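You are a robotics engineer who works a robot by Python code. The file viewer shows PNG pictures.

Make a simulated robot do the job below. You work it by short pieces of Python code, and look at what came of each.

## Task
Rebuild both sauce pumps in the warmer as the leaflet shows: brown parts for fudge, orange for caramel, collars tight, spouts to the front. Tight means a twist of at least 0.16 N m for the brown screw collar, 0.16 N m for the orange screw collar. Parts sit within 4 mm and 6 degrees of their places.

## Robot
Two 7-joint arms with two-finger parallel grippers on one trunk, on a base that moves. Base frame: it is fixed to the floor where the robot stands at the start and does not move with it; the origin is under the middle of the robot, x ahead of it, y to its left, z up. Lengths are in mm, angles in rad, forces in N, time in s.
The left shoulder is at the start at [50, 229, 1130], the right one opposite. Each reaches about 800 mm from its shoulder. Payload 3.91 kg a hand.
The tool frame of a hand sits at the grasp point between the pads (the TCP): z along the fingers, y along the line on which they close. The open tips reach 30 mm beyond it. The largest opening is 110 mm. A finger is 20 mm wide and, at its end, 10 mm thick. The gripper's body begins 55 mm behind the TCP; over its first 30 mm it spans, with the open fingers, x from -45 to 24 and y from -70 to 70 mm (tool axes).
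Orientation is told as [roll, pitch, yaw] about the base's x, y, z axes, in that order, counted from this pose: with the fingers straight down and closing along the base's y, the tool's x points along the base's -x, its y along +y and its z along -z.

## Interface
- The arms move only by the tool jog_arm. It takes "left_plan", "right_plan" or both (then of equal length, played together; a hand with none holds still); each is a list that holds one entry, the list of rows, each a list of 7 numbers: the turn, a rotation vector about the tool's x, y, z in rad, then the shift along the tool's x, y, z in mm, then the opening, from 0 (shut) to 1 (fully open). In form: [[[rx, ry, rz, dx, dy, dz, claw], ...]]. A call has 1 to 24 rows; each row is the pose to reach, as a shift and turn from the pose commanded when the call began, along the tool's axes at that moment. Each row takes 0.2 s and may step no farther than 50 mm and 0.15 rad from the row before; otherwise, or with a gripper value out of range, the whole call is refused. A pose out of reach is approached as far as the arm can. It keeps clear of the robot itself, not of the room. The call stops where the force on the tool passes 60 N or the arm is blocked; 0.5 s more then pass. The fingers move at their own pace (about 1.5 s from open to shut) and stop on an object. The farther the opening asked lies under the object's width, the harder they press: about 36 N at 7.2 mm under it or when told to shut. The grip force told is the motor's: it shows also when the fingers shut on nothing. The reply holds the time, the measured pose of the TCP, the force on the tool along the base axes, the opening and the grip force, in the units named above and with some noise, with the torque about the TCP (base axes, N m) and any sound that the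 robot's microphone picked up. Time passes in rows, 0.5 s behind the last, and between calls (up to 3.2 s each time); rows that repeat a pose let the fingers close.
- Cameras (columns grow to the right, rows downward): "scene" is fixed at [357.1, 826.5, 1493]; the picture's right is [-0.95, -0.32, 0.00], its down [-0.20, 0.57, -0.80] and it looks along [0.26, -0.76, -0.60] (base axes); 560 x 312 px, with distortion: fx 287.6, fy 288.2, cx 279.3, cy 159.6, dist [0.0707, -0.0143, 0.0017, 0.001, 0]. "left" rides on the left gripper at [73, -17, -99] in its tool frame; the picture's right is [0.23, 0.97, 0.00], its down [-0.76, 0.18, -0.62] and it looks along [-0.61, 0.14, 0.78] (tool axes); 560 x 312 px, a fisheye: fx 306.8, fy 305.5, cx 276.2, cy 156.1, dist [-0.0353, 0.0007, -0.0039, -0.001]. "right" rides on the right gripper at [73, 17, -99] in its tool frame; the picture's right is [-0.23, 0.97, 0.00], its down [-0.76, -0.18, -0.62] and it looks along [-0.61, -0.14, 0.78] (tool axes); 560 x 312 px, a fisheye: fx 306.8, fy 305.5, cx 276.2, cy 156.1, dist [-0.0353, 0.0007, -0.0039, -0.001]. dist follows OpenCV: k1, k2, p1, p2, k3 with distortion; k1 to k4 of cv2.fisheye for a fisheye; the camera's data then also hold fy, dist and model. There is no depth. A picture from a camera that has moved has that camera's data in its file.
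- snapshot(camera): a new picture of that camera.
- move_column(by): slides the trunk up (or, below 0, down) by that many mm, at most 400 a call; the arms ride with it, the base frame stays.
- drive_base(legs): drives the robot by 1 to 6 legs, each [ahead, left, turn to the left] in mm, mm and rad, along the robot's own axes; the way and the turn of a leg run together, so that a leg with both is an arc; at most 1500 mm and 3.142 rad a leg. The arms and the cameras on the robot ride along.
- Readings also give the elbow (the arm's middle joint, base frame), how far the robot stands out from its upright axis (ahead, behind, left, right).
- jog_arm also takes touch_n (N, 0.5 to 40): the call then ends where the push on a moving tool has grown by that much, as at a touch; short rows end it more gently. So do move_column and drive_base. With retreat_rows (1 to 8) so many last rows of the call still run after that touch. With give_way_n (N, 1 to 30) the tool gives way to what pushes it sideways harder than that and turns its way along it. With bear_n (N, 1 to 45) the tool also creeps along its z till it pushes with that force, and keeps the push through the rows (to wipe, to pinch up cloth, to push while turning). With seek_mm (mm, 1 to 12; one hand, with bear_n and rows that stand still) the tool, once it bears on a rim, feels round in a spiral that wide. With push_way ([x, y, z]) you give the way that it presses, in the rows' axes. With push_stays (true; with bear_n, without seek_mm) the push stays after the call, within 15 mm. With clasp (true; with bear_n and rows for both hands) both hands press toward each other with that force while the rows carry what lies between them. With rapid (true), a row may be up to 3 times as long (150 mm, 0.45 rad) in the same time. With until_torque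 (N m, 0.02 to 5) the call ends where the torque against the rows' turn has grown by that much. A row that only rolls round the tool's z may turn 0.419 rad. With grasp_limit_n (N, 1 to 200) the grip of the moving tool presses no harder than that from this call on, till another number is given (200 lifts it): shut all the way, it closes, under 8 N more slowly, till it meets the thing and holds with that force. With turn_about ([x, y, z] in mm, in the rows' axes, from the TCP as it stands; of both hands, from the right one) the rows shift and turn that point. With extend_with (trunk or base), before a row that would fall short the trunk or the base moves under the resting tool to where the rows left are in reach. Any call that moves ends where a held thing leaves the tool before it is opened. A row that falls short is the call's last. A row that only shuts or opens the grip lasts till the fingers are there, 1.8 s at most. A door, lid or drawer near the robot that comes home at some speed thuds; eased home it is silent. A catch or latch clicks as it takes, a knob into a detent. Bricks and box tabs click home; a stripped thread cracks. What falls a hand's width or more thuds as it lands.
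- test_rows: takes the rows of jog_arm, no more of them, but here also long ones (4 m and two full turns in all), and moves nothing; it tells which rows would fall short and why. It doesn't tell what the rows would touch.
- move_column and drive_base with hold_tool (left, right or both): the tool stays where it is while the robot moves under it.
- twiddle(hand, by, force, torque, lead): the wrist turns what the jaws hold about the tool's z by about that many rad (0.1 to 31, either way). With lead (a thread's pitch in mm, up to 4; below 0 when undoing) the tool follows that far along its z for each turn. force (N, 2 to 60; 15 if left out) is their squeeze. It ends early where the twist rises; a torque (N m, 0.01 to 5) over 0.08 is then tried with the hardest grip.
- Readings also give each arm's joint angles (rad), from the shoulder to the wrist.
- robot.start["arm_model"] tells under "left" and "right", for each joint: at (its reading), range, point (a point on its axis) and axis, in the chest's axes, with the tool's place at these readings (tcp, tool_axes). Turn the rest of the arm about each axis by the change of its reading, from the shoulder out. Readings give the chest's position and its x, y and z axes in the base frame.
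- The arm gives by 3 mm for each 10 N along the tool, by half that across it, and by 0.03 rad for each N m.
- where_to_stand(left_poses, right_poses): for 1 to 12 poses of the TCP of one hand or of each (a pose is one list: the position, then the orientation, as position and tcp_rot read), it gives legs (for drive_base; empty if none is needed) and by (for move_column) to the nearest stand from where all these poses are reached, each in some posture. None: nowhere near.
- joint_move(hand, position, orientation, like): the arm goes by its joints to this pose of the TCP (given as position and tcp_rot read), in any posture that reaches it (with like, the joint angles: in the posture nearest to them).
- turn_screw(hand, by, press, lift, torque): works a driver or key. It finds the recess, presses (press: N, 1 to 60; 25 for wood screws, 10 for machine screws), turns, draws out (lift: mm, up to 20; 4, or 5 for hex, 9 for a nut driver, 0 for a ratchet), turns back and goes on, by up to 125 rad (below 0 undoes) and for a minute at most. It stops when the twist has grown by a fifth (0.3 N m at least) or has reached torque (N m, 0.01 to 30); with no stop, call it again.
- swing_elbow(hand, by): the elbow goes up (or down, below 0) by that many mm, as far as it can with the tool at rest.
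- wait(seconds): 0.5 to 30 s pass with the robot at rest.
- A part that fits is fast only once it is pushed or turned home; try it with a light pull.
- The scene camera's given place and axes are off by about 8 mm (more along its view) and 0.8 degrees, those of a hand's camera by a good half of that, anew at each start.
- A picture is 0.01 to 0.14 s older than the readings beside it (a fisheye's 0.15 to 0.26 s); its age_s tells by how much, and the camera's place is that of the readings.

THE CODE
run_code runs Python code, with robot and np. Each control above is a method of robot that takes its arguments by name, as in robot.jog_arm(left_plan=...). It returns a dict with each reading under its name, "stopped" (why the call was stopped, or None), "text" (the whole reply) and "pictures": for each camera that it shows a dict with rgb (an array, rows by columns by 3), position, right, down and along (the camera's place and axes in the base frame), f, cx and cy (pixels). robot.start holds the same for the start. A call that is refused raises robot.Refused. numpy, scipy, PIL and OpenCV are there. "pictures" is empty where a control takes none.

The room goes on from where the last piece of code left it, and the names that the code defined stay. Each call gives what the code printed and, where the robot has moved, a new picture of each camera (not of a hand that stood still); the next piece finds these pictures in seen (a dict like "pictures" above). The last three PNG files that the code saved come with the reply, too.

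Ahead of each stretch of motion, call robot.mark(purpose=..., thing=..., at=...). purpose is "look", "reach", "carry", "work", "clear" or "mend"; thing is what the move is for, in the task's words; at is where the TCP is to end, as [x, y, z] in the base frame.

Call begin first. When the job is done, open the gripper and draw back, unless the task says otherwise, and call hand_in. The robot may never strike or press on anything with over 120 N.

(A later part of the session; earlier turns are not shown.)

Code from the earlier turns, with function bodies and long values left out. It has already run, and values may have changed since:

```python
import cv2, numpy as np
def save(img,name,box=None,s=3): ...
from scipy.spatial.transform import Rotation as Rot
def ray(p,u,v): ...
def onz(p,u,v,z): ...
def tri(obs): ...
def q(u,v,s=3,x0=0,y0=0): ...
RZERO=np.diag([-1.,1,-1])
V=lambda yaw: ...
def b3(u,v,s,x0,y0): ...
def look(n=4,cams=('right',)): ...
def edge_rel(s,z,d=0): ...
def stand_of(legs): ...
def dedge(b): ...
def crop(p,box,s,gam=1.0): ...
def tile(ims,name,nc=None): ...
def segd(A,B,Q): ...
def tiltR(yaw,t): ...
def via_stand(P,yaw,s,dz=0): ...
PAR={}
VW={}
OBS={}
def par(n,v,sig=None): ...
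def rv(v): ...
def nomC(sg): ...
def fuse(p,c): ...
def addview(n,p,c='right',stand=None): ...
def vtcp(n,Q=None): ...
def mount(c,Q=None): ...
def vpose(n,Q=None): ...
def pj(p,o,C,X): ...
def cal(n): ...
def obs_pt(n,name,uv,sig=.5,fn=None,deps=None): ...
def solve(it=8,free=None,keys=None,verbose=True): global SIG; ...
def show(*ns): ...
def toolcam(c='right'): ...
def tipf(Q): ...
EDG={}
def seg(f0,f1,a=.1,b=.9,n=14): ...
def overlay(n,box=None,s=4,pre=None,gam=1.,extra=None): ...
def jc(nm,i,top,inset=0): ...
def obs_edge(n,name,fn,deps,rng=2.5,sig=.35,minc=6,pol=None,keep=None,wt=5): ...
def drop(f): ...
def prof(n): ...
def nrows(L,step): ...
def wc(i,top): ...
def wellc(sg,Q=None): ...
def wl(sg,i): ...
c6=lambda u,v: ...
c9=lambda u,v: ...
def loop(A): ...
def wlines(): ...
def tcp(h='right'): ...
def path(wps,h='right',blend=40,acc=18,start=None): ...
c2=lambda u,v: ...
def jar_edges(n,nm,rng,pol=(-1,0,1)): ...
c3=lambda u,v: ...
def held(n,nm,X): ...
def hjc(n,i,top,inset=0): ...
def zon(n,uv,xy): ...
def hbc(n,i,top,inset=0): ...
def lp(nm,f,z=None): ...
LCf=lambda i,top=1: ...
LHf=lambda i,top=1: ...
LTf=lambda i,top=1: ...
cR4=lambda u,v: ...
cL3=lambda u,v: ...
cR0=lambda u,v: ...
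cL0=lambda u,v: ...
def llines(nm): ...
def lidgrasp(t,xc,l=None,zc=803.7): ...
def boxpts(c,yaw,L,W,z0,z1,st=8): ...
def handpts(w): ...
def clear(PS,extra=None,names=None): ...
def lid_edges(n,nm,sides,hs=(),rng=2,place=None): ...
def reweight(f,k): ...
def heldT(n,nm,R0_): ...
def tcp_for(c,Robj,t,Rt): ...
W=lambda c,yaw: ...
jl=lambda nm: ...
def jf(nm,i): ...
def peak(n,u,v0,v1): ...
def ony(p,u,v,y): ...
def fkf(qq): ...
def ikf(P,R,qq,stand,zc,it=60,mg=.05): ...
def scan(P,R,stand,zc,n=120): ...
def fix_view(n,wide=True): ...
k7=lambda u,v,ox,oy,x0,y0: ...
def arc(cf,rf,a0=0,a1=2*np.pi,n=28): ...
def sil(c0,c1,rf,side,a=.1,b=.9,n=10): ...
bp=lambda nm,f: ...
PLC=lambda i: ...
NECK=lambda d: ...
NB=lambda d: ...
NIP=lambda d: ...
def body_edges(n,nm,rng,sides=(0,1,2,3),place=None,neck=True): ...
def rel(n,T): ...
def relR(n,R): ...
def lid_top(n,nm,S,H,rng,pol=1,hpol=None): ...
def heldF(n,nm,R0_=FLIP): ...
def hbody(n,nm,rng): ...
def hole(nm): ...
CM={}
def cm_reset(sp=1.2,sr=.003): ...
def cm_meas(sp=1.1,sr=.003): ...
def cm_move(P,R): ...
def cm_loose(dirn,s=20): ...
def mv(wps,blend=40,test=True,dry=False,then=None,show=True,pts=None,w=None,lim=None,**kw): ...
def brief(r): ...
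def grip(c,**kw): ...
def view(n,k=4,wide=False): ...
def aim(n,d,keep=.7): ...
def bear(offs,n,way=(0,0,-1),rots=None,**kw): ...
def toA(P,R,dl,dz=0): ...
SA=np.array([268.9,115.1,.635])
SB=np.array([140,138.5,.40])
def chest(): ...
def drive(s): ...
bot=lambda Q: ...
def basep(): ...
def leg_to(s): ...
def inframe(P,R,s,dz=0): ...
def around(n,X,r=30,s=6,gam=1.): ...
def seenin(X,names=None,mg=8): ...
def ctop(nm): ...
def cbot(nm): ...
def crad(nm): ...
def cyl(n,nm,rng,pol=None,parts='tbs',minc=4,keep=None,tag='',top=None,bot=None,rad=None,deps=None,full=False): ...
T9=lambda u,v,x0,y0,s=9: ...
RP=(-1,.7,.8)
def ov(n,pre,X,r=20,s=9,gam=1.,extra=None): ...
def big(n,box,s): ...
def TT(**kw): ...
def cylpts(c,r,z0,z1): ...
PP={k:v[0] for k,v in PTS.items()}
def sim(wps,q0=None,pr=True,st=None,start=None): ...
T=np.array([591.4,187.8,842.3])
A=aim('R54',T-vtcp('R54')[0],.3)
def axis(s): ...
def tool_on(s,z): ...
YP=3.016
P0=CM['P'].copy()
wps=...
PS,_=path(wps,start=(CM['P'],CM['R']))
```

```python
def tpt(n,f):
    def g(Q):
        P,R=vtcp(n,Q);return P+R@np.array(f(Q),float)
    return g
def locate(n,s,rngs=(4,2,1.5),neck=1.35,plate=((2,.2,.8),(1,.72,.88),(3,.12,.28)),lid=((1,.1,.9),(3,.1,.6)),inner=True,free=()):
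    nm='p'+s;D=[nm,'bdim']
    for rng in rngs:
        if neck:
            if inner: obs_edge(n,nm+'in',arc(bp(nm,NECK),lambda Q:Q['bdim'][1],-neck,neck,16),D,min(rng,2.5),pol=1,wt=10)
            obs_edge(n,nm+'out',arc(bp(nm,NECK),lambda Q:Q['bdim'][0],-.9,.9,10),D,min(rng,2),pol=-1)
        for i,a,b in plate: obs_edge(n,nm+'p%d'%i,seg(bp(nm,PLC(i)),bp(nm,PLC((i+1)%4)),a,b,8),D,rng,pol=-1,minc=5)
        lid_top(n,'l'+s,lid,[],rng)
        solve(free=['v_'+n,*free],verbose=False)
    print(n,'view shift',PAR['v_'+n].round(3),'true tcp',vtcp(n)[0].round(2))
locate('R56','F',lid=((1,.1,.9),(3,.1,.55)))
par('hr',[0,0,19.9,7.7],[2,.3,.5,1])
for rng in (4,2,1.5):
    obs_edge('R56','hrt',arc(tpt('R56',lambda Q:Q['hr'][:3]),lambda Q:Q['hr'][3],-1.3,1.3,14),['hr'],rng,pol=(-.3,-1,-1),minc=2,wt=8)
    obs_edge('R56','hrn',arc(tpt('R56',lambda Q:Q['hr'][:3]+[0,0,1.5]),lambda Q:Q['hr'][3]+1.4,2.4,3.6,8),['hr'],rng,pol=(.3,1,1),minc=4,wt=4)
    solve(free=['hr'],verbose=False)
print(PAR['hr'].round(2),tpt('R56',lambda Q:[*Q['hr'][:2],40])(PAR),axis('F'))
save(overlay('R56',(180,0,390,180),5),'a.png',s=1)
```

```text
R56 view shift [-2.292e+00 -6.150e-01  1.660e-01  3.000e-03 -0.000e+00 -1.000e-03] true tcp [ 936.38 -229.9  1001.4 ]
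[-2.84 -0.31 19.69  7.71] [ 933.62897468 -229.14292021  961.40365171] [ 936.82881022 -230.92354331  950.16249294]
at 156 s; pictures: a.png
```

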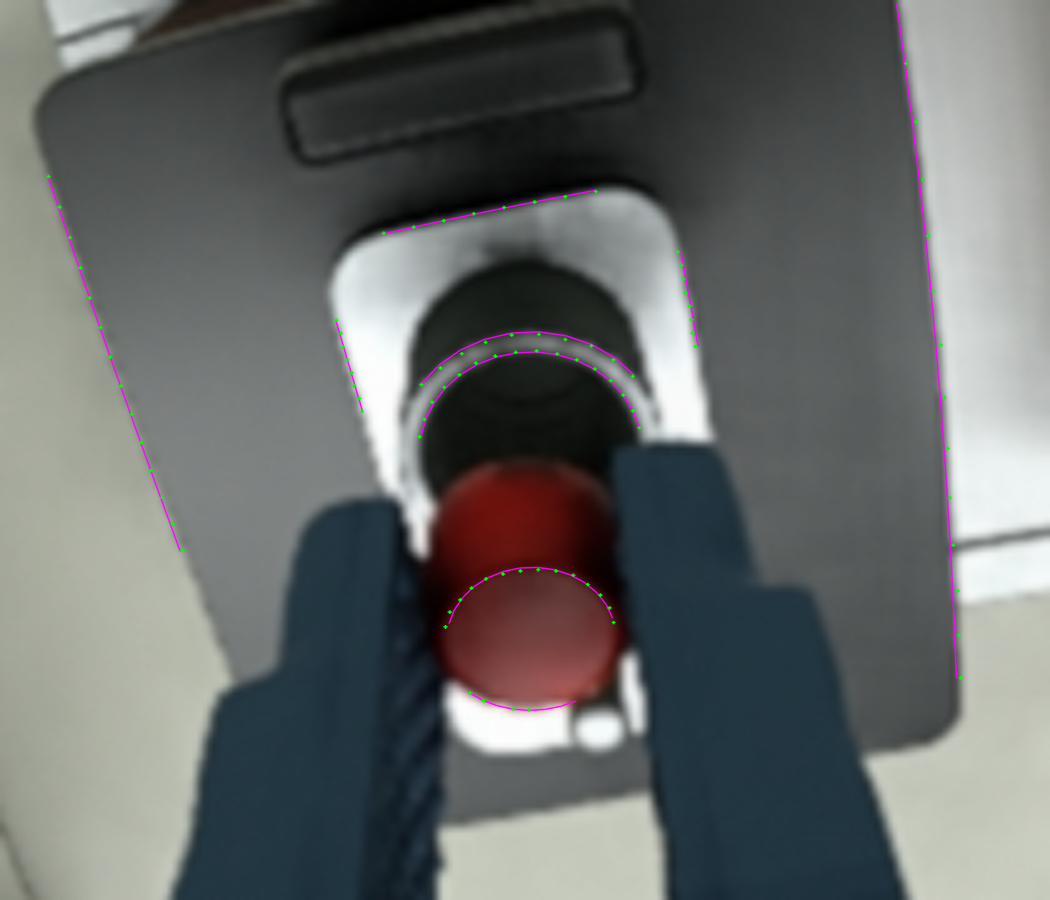

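```python
def ontool(n,uv,z):
    P,R=vtcp(n);o,C=vpose(n);d=R.T@ray(cal(n),*uv);ot=R.T@(o-P);return ot+d*(z-ot[2])/d[2]
for z in (36,37.2,38.5): print(z,ontool('R56',q(526,461,5,180,0),z).round(2))
for z in (19,20,21,22): print(z,ontool('R56',q(530,710,5,180,0),z).round(2),ontool('R56',q(530,568,5,180,0),z).round(2))
print(tri([(cal('R54'),*q(182,193,6,252,56)),(cal('R55'),*q(543,390,4,150,30))]))
for z in (821,822.5,824): print(onz(cal('R54'),*q(182,193,6,252,56),z).round(1),onz(cal('R55'),*q(543,390,4,150,30),z).round(1))
print(vtcp('R55')[0])
```

```text
36 [ 7.16  1.66 36.  ]
37.2 [ 6.58  1.56 37.2 ]
38.5 [ 5.94  1.45 38.5 ]
19 [-10.21  -1.95  19.  ] [ 5.    1.22 19.  ]
20 [-10.92  -2.08  20.  ] [ 4.43  1.12 20.  ]
21 [-11.63  -2.21  21.  ] [ 3.85  1.02 21.  ]
22 [-12.34  -2.33  22.  ] [ 3.27  0.92 22.  ]
(array([595.8, 187.5, 833.3]), [0.7, 0.7])
[589.8 187.6 821. ] [587.8 189.1 821. ]
[590.6 187.5 822.5] [588.8 189.  822.5]
[591.3 187.4 824. ] [589.8 188.8 824. ]
[591.5187951  188.64045774 842.15151536]
at 156 s; pictures: none, as the robot has not moved
```

```python
T=tool_on('F',983)-V(YP)@np.array([-2.7,-.3,0]);print(T,CM['P'])
r=mv([(T+[0,0,12],None,0,6),(T,None,0,5)],blend=3,touch_n=4)
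view('R57',wide=True);locate('R57','F',lid=((1,.1,.9),(3,.1,.55)),neck=1.0,inner=False)
save(overlay('R57',(180,0,390,180),5),'a.png',s=1)
```

```text
[ 939.46996513 -231.55938979  983.        ] [ 937.33576989 -230.44181009 1001.7969566 ]
t=156.7 p=[940.3, -230.0, 984.1] rot=[0.001, 0.001, 3.017] F=[0.5, 0.3, 1.4] M=[0.05, 0.01, 0.02] w=18.7 g=36.4
   q=[0.932, 1.588, -0.859, 1.201, -1.588, 1.644, 0.37] el=[645.8, -284.9, 1152.2]
   rows 5 off [0.6 1.8 0.8] [-0.001 -0.     0.001]
R57 view shift [ 2.839e+00 -1.586e+00  8.940e-01  2.000e-03 -1.000e-03 -1.000e-03] true tcp [ 942.99 -231.58  984.74]
at 157 s; pictures: scene, right, a.png
```

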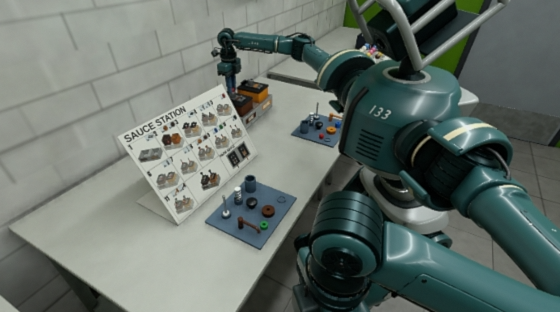

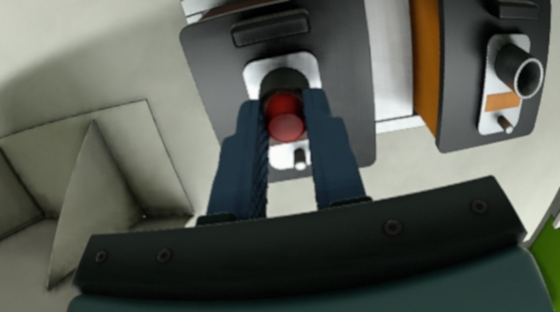

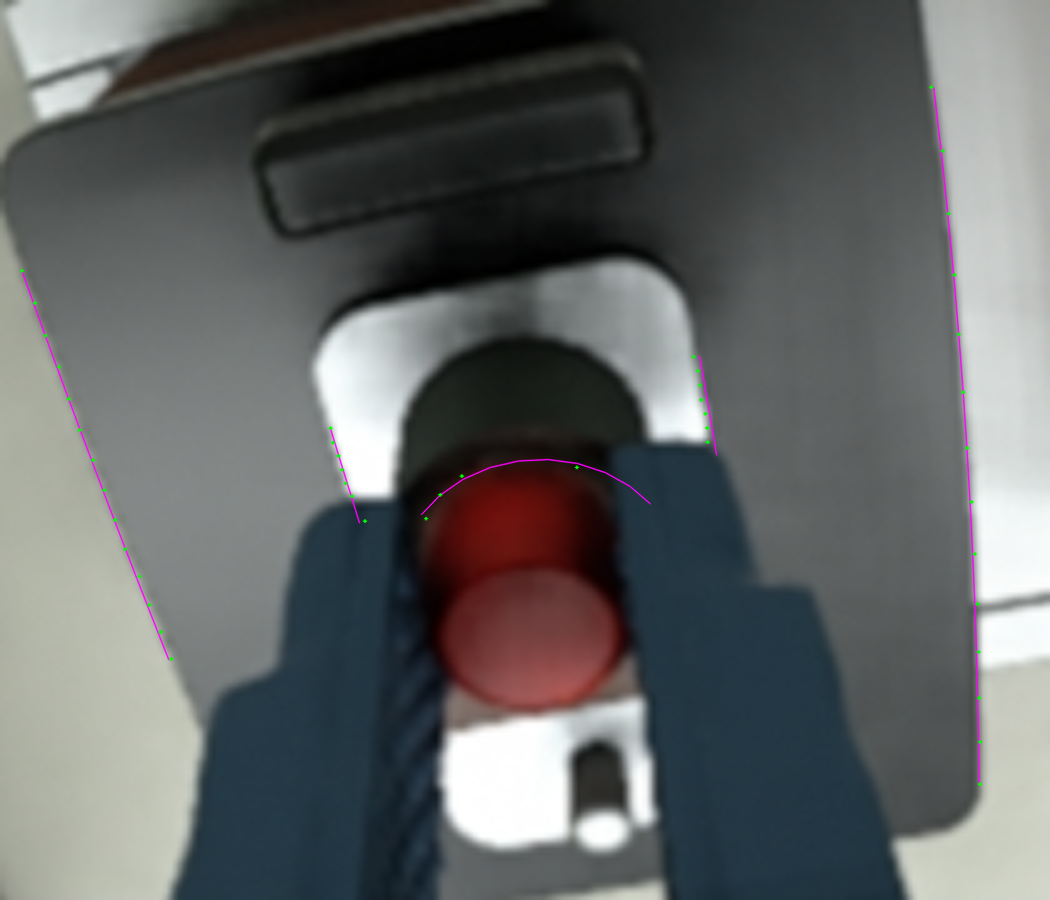

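```python
def unobs(n,pre=''):
    for k in [k for k in OBS if k[0]==n and k[1].startswith(pre)]: OBS.pop(k);EDG.pop(k,None)
unobs('R57');PAR['v_R57'][:]=0
locate('R57','F',rngs=(5,3,1.5),lid=((1,.1,.9),(3,.1,.55),(0,.42,.55)),neck=0,plate=((2,.2,.8),(1,.8,.9),(3,.1,.2)))
X=tpt('R57',lambda Q:[-2.7,-.3,40])(PAR);print(X,axis('F'))
save(overlay('R57',(180,0,390,200),5),'a.png',s=1)
if np.linalg.norm((X-axis('F'))[:2])<2.2:
    robot.mark(purpose='clear',thing='red valve for fudge',at=tool_on('F',1010).tolist())
    r=grip(.25);print(r['text'].split('stops so far')[1])
    view('R58',wide=True);save(crop(VW['R58']['p'],(180,0,390,200),5,.7),'b.png',s=1)
```

```text
R57 view shift [ 2.410e-01 -1.135e+00  9.060e-01  1.000e-03 -0.000e+00 -2.000e-03] true tcp [ 940.39 -231.13  984.76]
[ 937.77889486 -230.4730098   944.75448869] [ 936.82881022 -230.92354331  950.16249294]
grip w 27.9 g 0.3 F [-0.5, 0.4, 2.5] 
: 2
at 157 s; pictures: scene, right, a.png, b.png
```

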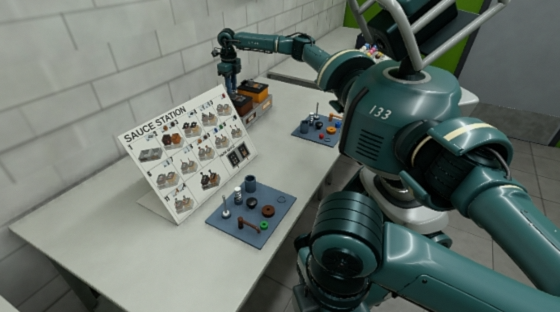

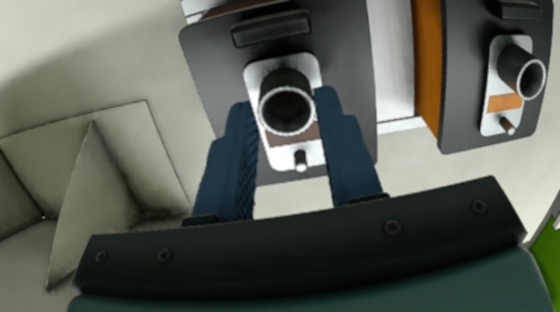

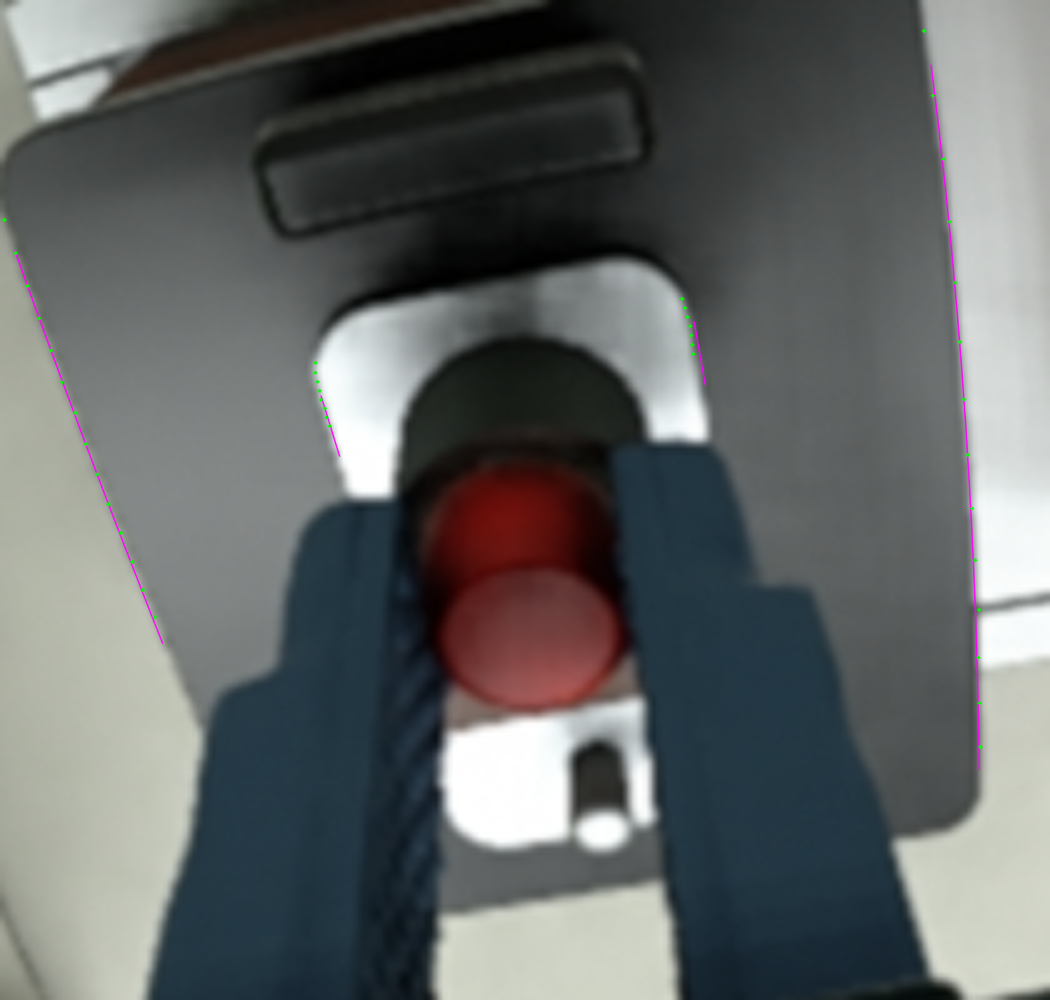

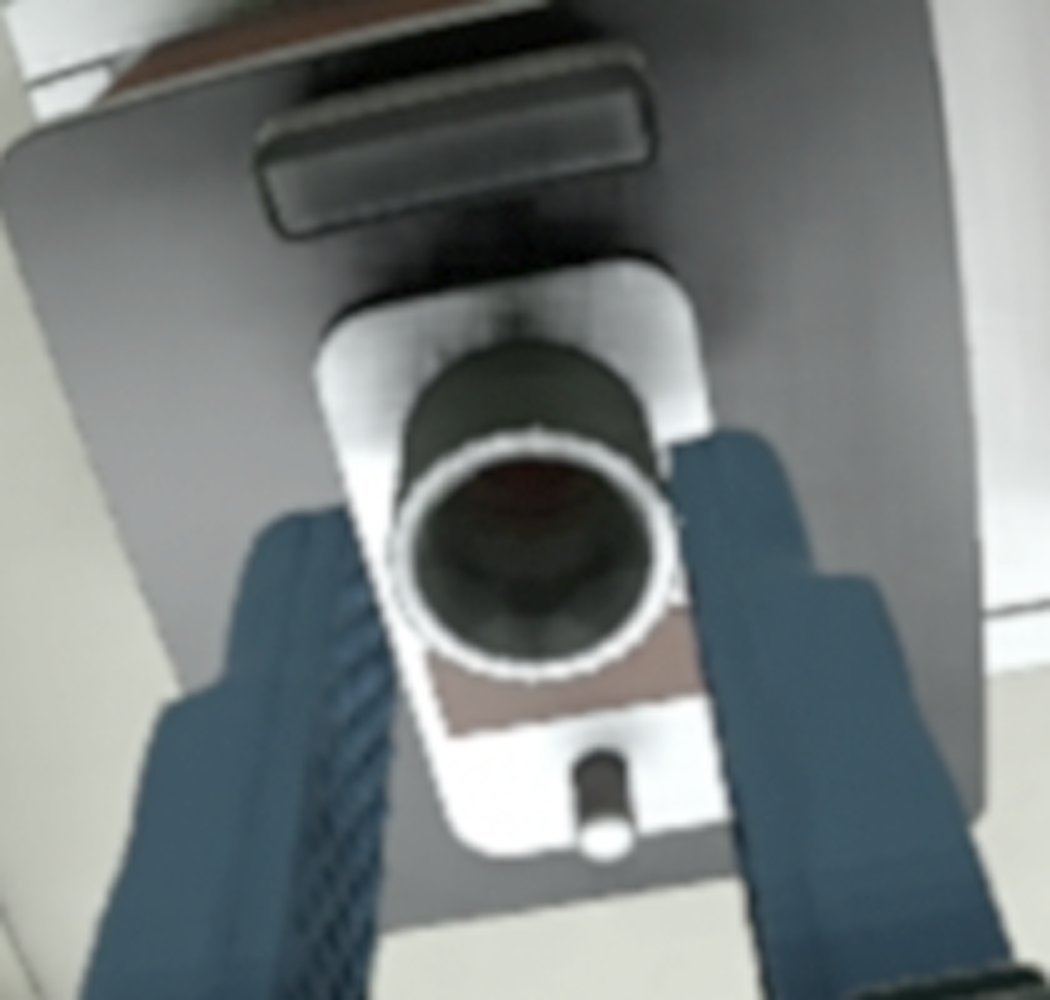

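```python
unobs('R57')
for rng in (3,1.5):
    body_edges('R58','pF',rng,sides=(2,));lid_top('R58','lF',[(1,.3,.9),(3,.1,.55)],[],rng);solve(free=['v_R58'],verbose=False)
print(PAR['v_R58'].round(3),vtcp('R58')[0],tcp()[0],CM['P'])
save(overlay('R58',(180,0,390,200),4),'a.png',s=1)
HRC=np.r_[PAR['rC'][:2],885]
Pa,Ra=inframe(HRC,V(2.96),SB) if 0 else (None,None)
def frame_at(P,R,s):
    """pose at the present stand that becomes (P,R) once the base is at stand s"""
    return inframe(P,R,s)
Pa,Ra=inframe(HRC+[0,0,45],V(2.96),SB);print(Pa,Rot.from_matrix(Ra@RZERO.T).as_euler('xyz'))
P0=CM['P'].copy()
wps=[(P0+[0,0,22],None,.3,15),([830,-190,1000],None,.34,47),(Pa,Ra,.34,47)]
mv(wps,dry=True);PS,_=path(wps,start=(CM['P'],CM['R']));clear(PS,names=['leaf','lidF','pumpF','jarF']);o=sim(wps)
```

```text
[-1.018 -0.916 -1.192  0.003 -0.    -0.   ] [ 939.01872463 -230.82157017  982.55821592] [ 939.9384413  -229.66248665  983.68196448] [ 939.60915471 -231.17193397  983.17926023]
[ 729.48048209 -149.48958376  930.        ] [ 0.          0.         -3.09262451]
10 rows (each 1): every row is in reach
10 {'leaf': (65, 4), 'jarF': (53, 0), 'lidF': (33, 0), 'pumpF': (16, 0)}
[ 940. -231.  996.] [ 0.95  1.59 -0.84  1.19 -1.61  1.68  0.37] 0.0 [ 645. -283. 1152.]
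[ 933. -229. 1004.] [ 0.96  1.61 -0.83  1.23 -1.59  1.7   0.39] 0.0 [ 641. -286. 1157.]
[ 906. -218. 1004.] [ 0.92  1.72 -0.89  1.4  -1.49  1.62  0.47] 0.1 [ 617. -301. 1177.]
[ 864. -203. 1002.] [ 0.91  1.86 -0.96  1.63 -1.39  1.52  0.57] 0.0 [ 586. -315. 1202.]
[ 824. -187.  992.] [ 0.92  1.97 -1.04  1.83 -1.36  1.43  0.65] 0.1 [ 558. -324. 1220.]
[ 787. -173.  970.] [ 0.93  2.05 -1.13  2.01 -1.37  1.32  0.68] 0.0 [ 539. -328. 1230.]
[ 755. -160.  948.] [ 0.92  2.09 -1.21  2.14 -1.42  1.23  0.7 ] 0.0 [ 527. -329. 1237.]
[ 737. -153.  935.] [ 0.92  2.11 -1.26  2.21 -1.46  1.17  0.72] 0.0 [ 523. -329. 1240.]
[ 731. -150.  931.] [ 0.92  2.12 -1.27  2.24 -1.48  1.15  0.73] 0.2 [ 521. -329. 1241.]
[ 729. -149.  930.] [ 0.91  2.12 -1.28  2.24 -1.48  1.15  0.74] 0.0 [ 521. -329. 1241.]
at 157 s; pictures: scene, a.png
```

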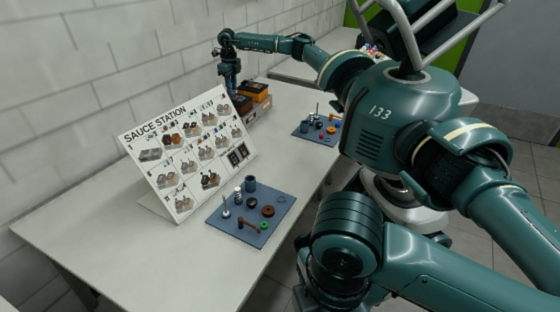

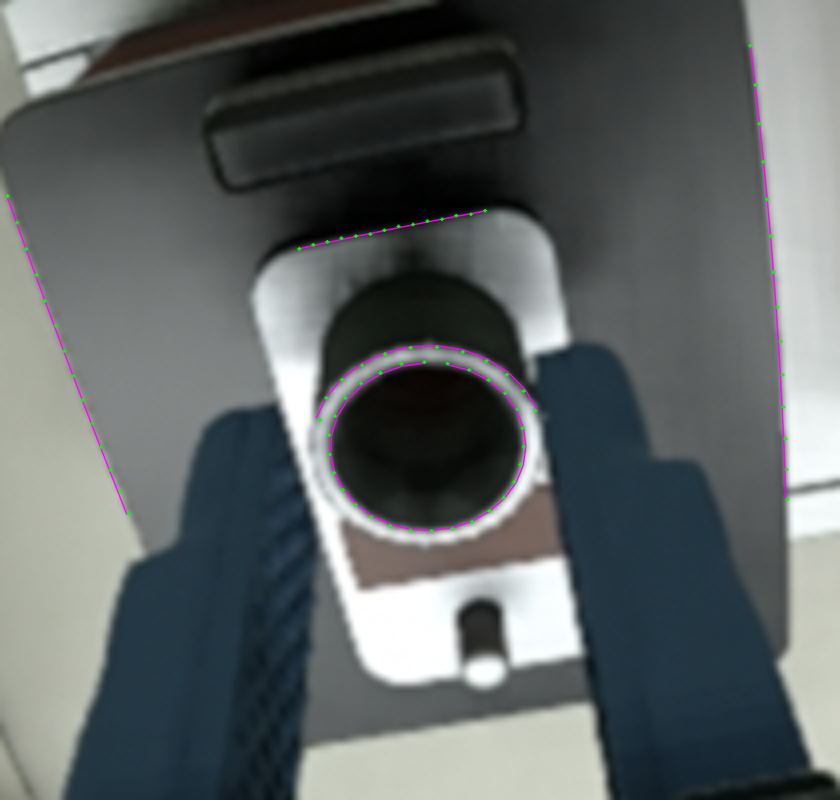

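```python
Pa,Ra=inframe(np.r_[PAR['rC'][:2],900],V(2.96),SB)
robot.mark(purpose='reach',thing='red valve for caramel',at=[523.4,-221.8,842.5])
wps=[(P0+[0,0,22],None,.3,15),([830,-190,995],None,.34,47),(Pa,Ra,.34,47)]
r=mv(wps,lim=8)
if not r['stopped']:
    drive(SB);view('R59');save(crop(VW['R59']['p'],(0,0,560,312),3,1.),'a.png',s=1)
```

```text
t=159.8 p=[730.3, -150.4, 899.1] rot=[-0.003, 0.004, -3.09] F=[0.2, -0.1, 0.9] M=[0.0, 0.0, 0.01] w=37.0 g=0.0
   q=[0.937, 2.061, -1.395, 2.227, -1.58, 1.082, 0.775] el=[533.3, -329.2, 1228.3]
   rows 11 off [ 0.3 -0.6 -0.8] [ 0.003 -0.004  0.002]
t=161.6 p=[527.1, -217.6, 899.7] rot=[-0.004, 0.004, 2.971] F=[-0.2, -0.4, -0.5] M=[-0.02, 0.02, 0.01] w=37.0 g=0.1
   q=[0.937, 2.063, -1.395, 2.227, -1.578, 1.084, 0.773] el=[295.4, -351.6, 1229.7]
   base [141.7, 138.5, 0.405] (array([ 141.1,  140.8, 1149.7]), 0.40659871740041137)
at 162 s; pictures: scene, right, left, a.png
```

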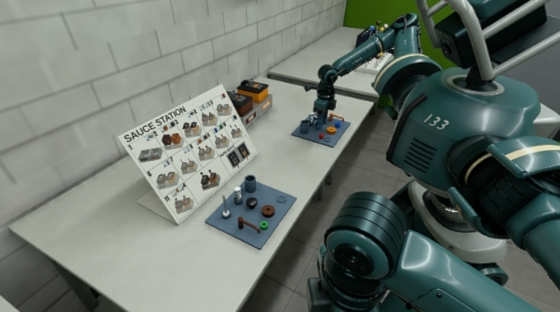

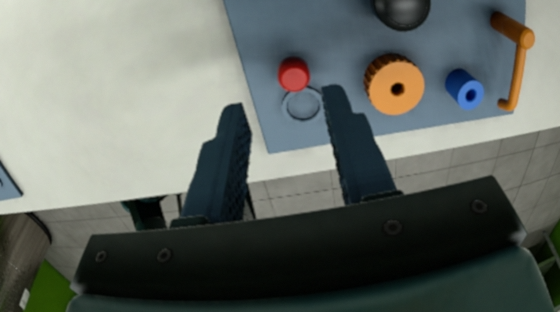

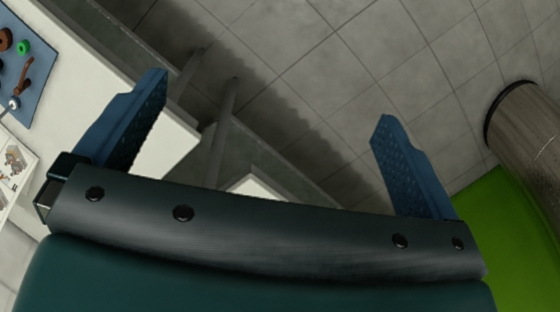

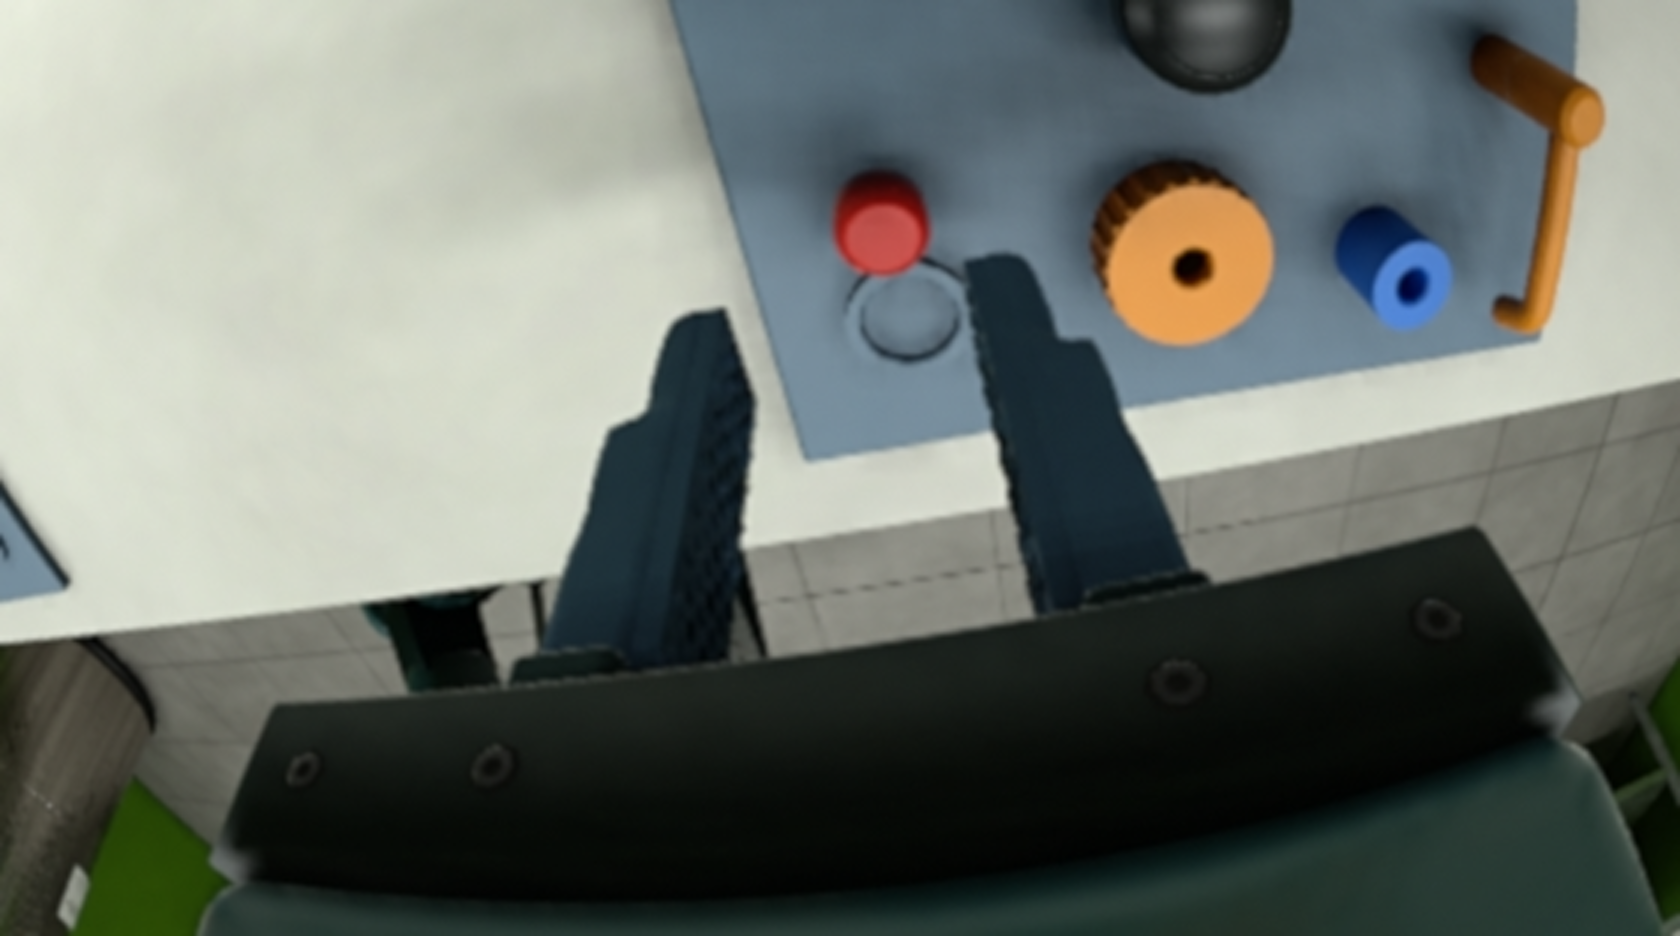

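```python
X=onz(cal('R59'),*q(883,233),823);print(X,PAR['rC'][:3])
X2=onz(cal('R59'),*q(1191,267),821);print(X2,PP['colC'])
T=np.array([X[0],X[1],843.])
A=aim('R59',T-vtcp('R59')[0],.3);print(A)
mv([(A+[0,0,22],None,.32,20),(A,None,.3,12)],blend=10,then=0.)
view('R60');save(crop(VW['R60']['p'],(180,0,390,180),5,.8),'a.png',s=1)
```

```text
[ 522.01802874 -221.93169464  823.        ] [ 523.38008146 -221.83601791  822.32537938]
[ 489.99196332 -283.70601082  821.        ] [ 491.7 -283.2  821.1]
[ 521.9978664  -221.80270115  843.11628225]
t=163.5 p=[521.8, -221.1, 843.7] rot=[-0.004, 0.002, 2.971] F=[0.2, 0.1, 0.3] M=[0.03, -0.01, -0.02] w=18.8 g=35.9
   q=[0.871, 1.972, -1.531, 2.168, -1.705, 0.918, 0.827] el=[324.5, -351.1, 1217.8]
   rows 7 off [-0.3  0.7 -0.1] [ 0.003 -0.002  0.002]
at 164 s; pictures: scene, right, a.png
```

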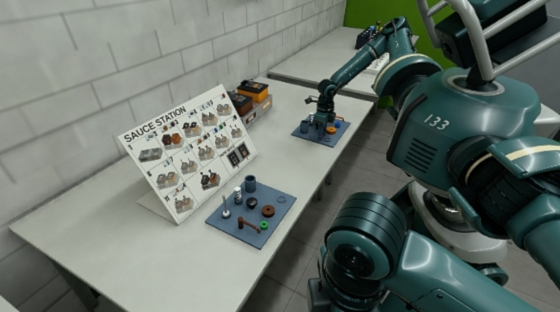

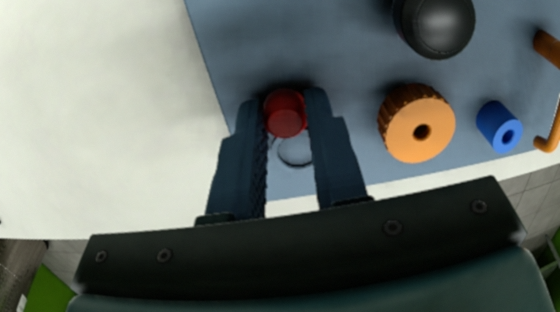

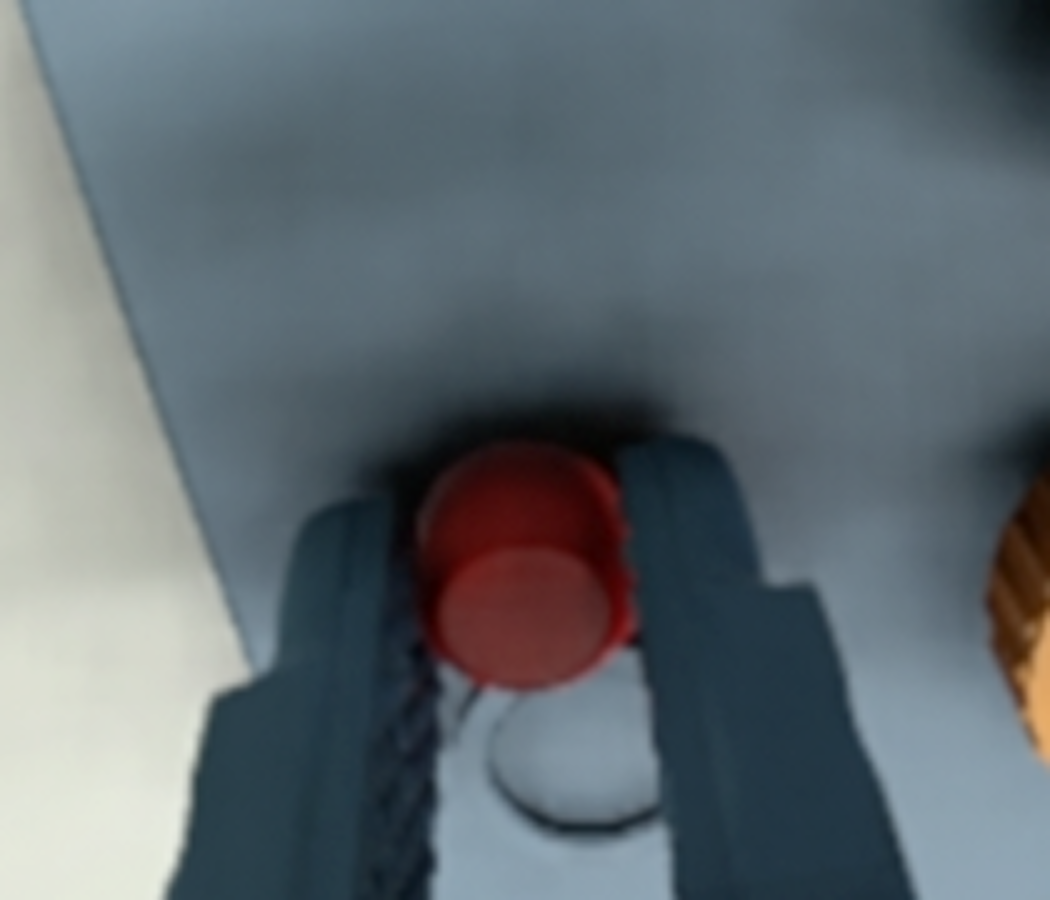

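```python
hr=ontool('R60',q(526,613,5,180,0),20.7);print(hr,ontool('R60',q(522,441,5,180,0),38.2)-[9.4,0,0])
robot.mark(purpose='carry',thing='red valve for caramel',at=tool_on('C',984).tolist())
Pa,Ra=inframe(tool_on('C',1008),V(YP),SA);P0=CM['P'].copy();print(Pa)
wps=[(P0+[0,0,50],None,0,28),(P0+[40,-70,130],None,0,47),(Pa,Ra,0,47)]
PS,_=path(wps,start=(CM['P'],CM['R']));clear(PS,names=['tubeC','springC','plungerC','knobC','spoutC'])
r=mv(wps,lim=15)
if not r['stopped']:
    drive(SA);view('R61',wide=True);save(crop(VW['R61']['p'],(180,0,390,200),5,1.),'a.png',s=1)
```

```text
[-0.59620281 -0.2894423  20.7       ] [-1.05787381  1.55214935 38.2       ]
[ 658.26090892 -490.4897909  1008.        ]
13 {'tubeC': (51, 2), 'springC': (65, 3), 'plungerC': (65, 6), 'knobC': (50, 0), 'spoutC': (103, 0)}
t=166.4 p=[659.3, -491.1, 1007.7] rot=[-0.002, 0.0, 2.791] F=[0.0, 0.6, -0.1] M=[-0.02, 0.0, 0.02] w=18.8 g=36.1
   q=[0.908, 1.635, -0.782, 0.728, -1.635, 1.682, -0.136] el=[402.7, -333.4, 1165.2]
   rows 13 off [ 0.6 -0.1 -0.4] [ 0.002 -0.003  0.003]
t=168.1 p=[915.6, -385.2, 1007.4] rot=[-0.002, 0.002, 3.016] F=[-0.1, -1.1, 0.2] M=[0.0, -0.02, -0.01] w=18.8 g=35.8
   q=[0.906, 1.637, -0.784, 0.731, -1.634, 1.681, -0.134] el=[631.7, -288.6, 1165.8]
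   base [267.6, 112.8, 0.633] (array([ 268.6,  112.6, 1151. ]), 0.6324208974188504)
at 168 s; pictures: scene, right, left, a.png
```

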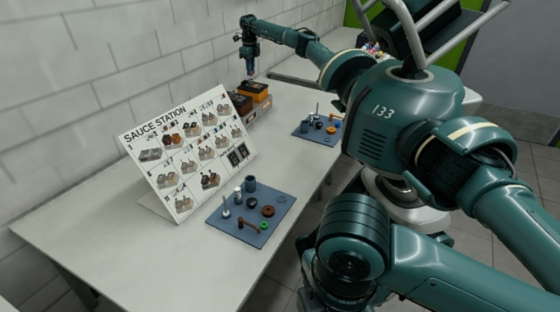

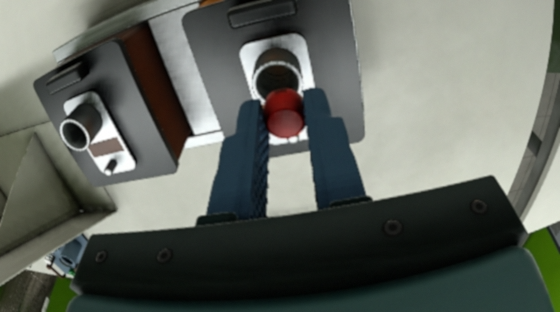

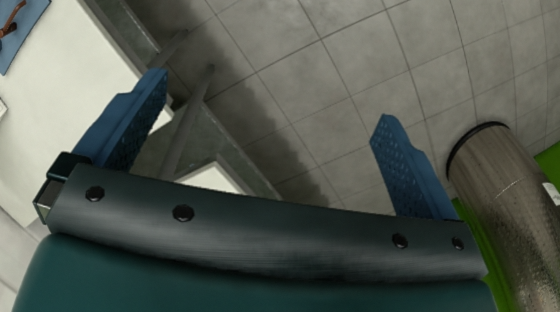

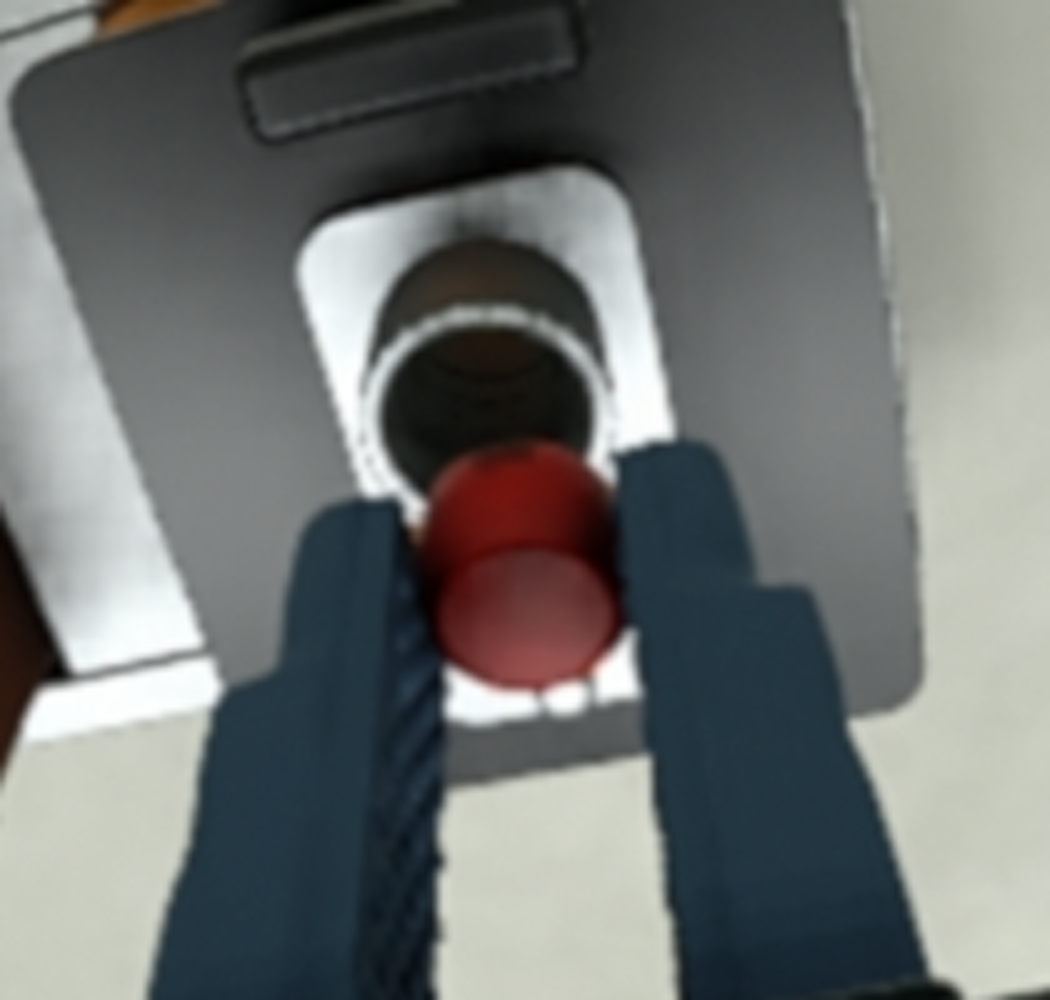

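```python
locate('R61','C',neck=1.9,lid=((1,.1,.5),(3,.1,.55)))
save(overlay('R61',(180,0,390,200),4),'a.png',s=1)
print(tcp()[0],CM['P'])
T=tool_on('C',984)-V(YP)@np.array([-.8,-.3,0]);A=aim('R61',T-vtcp('R61')[0],.5);print(T,A)
if np.linalg.norm((A-T)[:2])<2:
    r=mv([(A+[0,0,13],V(YP),0,8),(A,None,0,5)],blend=3,touch_n=4)
    view('R62',wide=True);save(crop(VW['R62']['p'],(180,0,390,200),4,.8),'b.png',s=1)
```

```text
R61 view shift [-1.557e+00  3.180e-01 -3.600e-02 -0.000e+00  1.000e-03 -1.000e-03] true tcp [ 913.32 -385.73 1007.85]
[ 914.85430311 -385.85383023 1007.84274287] [ 914.46690158 -385.87894781 1008.0757722 ]
[ 916.72649065 -382.88455113  984.        ] [ 917.30059208 -382.95934522  984.11145343]
t=169.5 p=[917.9, -382.9, 985.1] rot=[0.0, 0.002, 3.016] F=[-0.5, 0.0, -0.4] M=[-0.01, 0.01, -0.01] w=18.8 g=35.5
   q=[0.866, 1.637, -0.864, 0.737, -1.543, 1.602, -0.126] el=[632.1, -289.3, 1164.2]
   rows 5 off [ 0.4 -0.4  0.9] [ 0.    -0.002  0.   ]
at 169 s; pictures: scene, right, a.png, b.png
```

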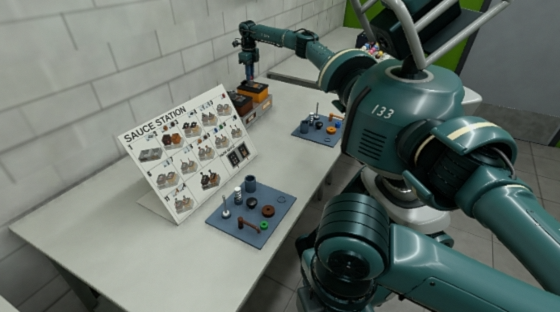

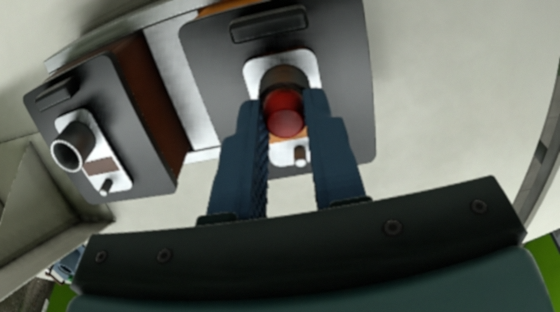

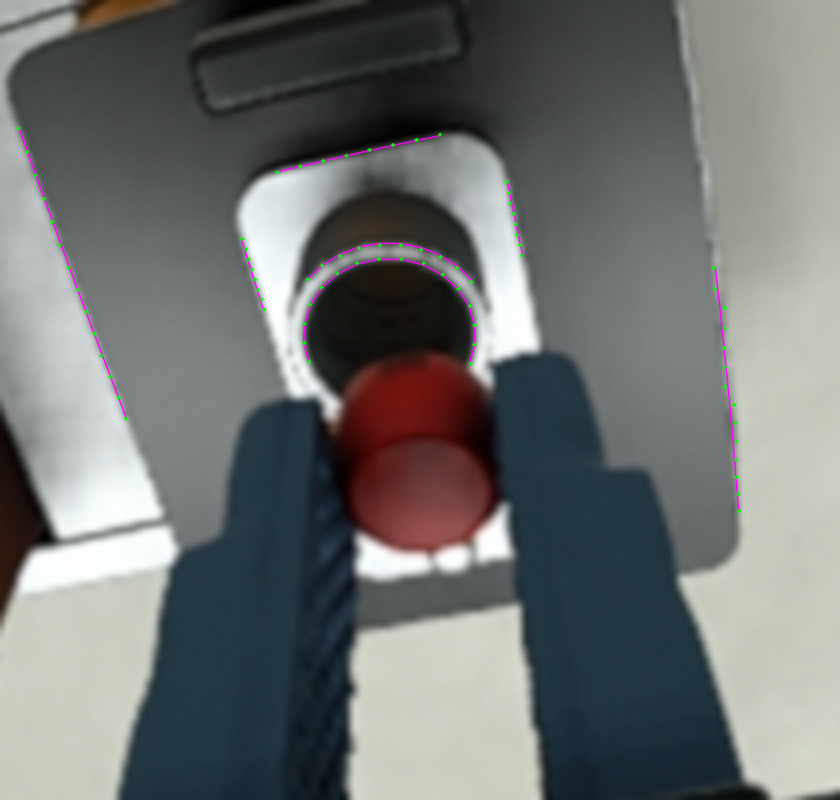

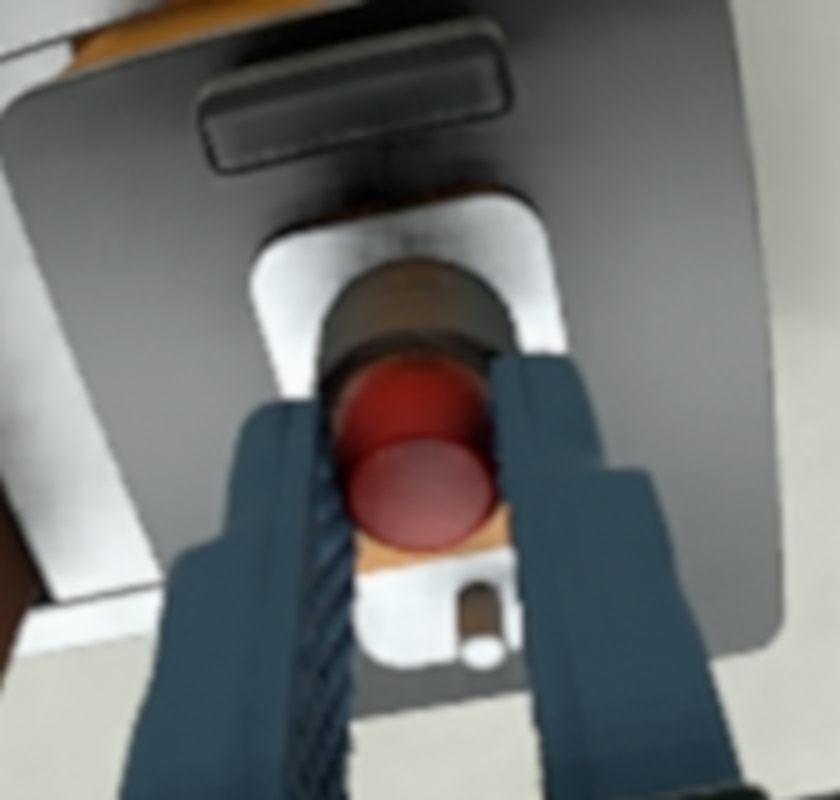

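```python
robot.mark(purpose='clear',thing='red valve for caramel',at=tool_on('C',1005).tolist())
r=grip(.27);print(r['text'].split('stops so far')[1])
view('R63',wide=True);save(crop(VW['R63']['p'],(180,0,390,200),4,.6),'a.png',s=1)
Pa,Ra=inframe(np.r_[PP['capC'][:2],935],V(2.96),SB);P0=CM['P'].copy();print(Pa)
wps=[(P0+[0,0,15],None,.3,15),([850,-260,1000],None,.34,47),(Pa,Ra,.34,47)]
mv(wps,dry=True);PS,_=path(wps,start=(CM['P'],CM['R']));clear(PS,names=['leaf','lidF','lidC','pumpF','pumpC','jarF','warmer'])
for p in PS: print(p[0].round())
```

```text
grip w 29.7 g 0.0 F [-0.3, 0.4, 1.1] 
: 2
[ 813.77798944 -226.8343499   935.        ]
9 rows (each 1): every row is in reach
9 {'leaf': (104, 8), 'jarF': (27, 5), 'warmer': (44, 8), 'lidF': (22, 5), 'lidC': (35, 0), 'pumpF': (49, 3), 'pumpC': (16, 0)}
[ 917. -382.  996.]
[ 909. -367. 1000.]
[ 890. -334. 1000.]
[ 868. -293. 1000.]
[ 847. -260.  988.]
[ 828. -240.  961.]
[ 818. -231.  943.]
[ 815. -228.  936.]
[ 814. -227.  935.]
at 171 s; pictures: scene, right, a.png
```

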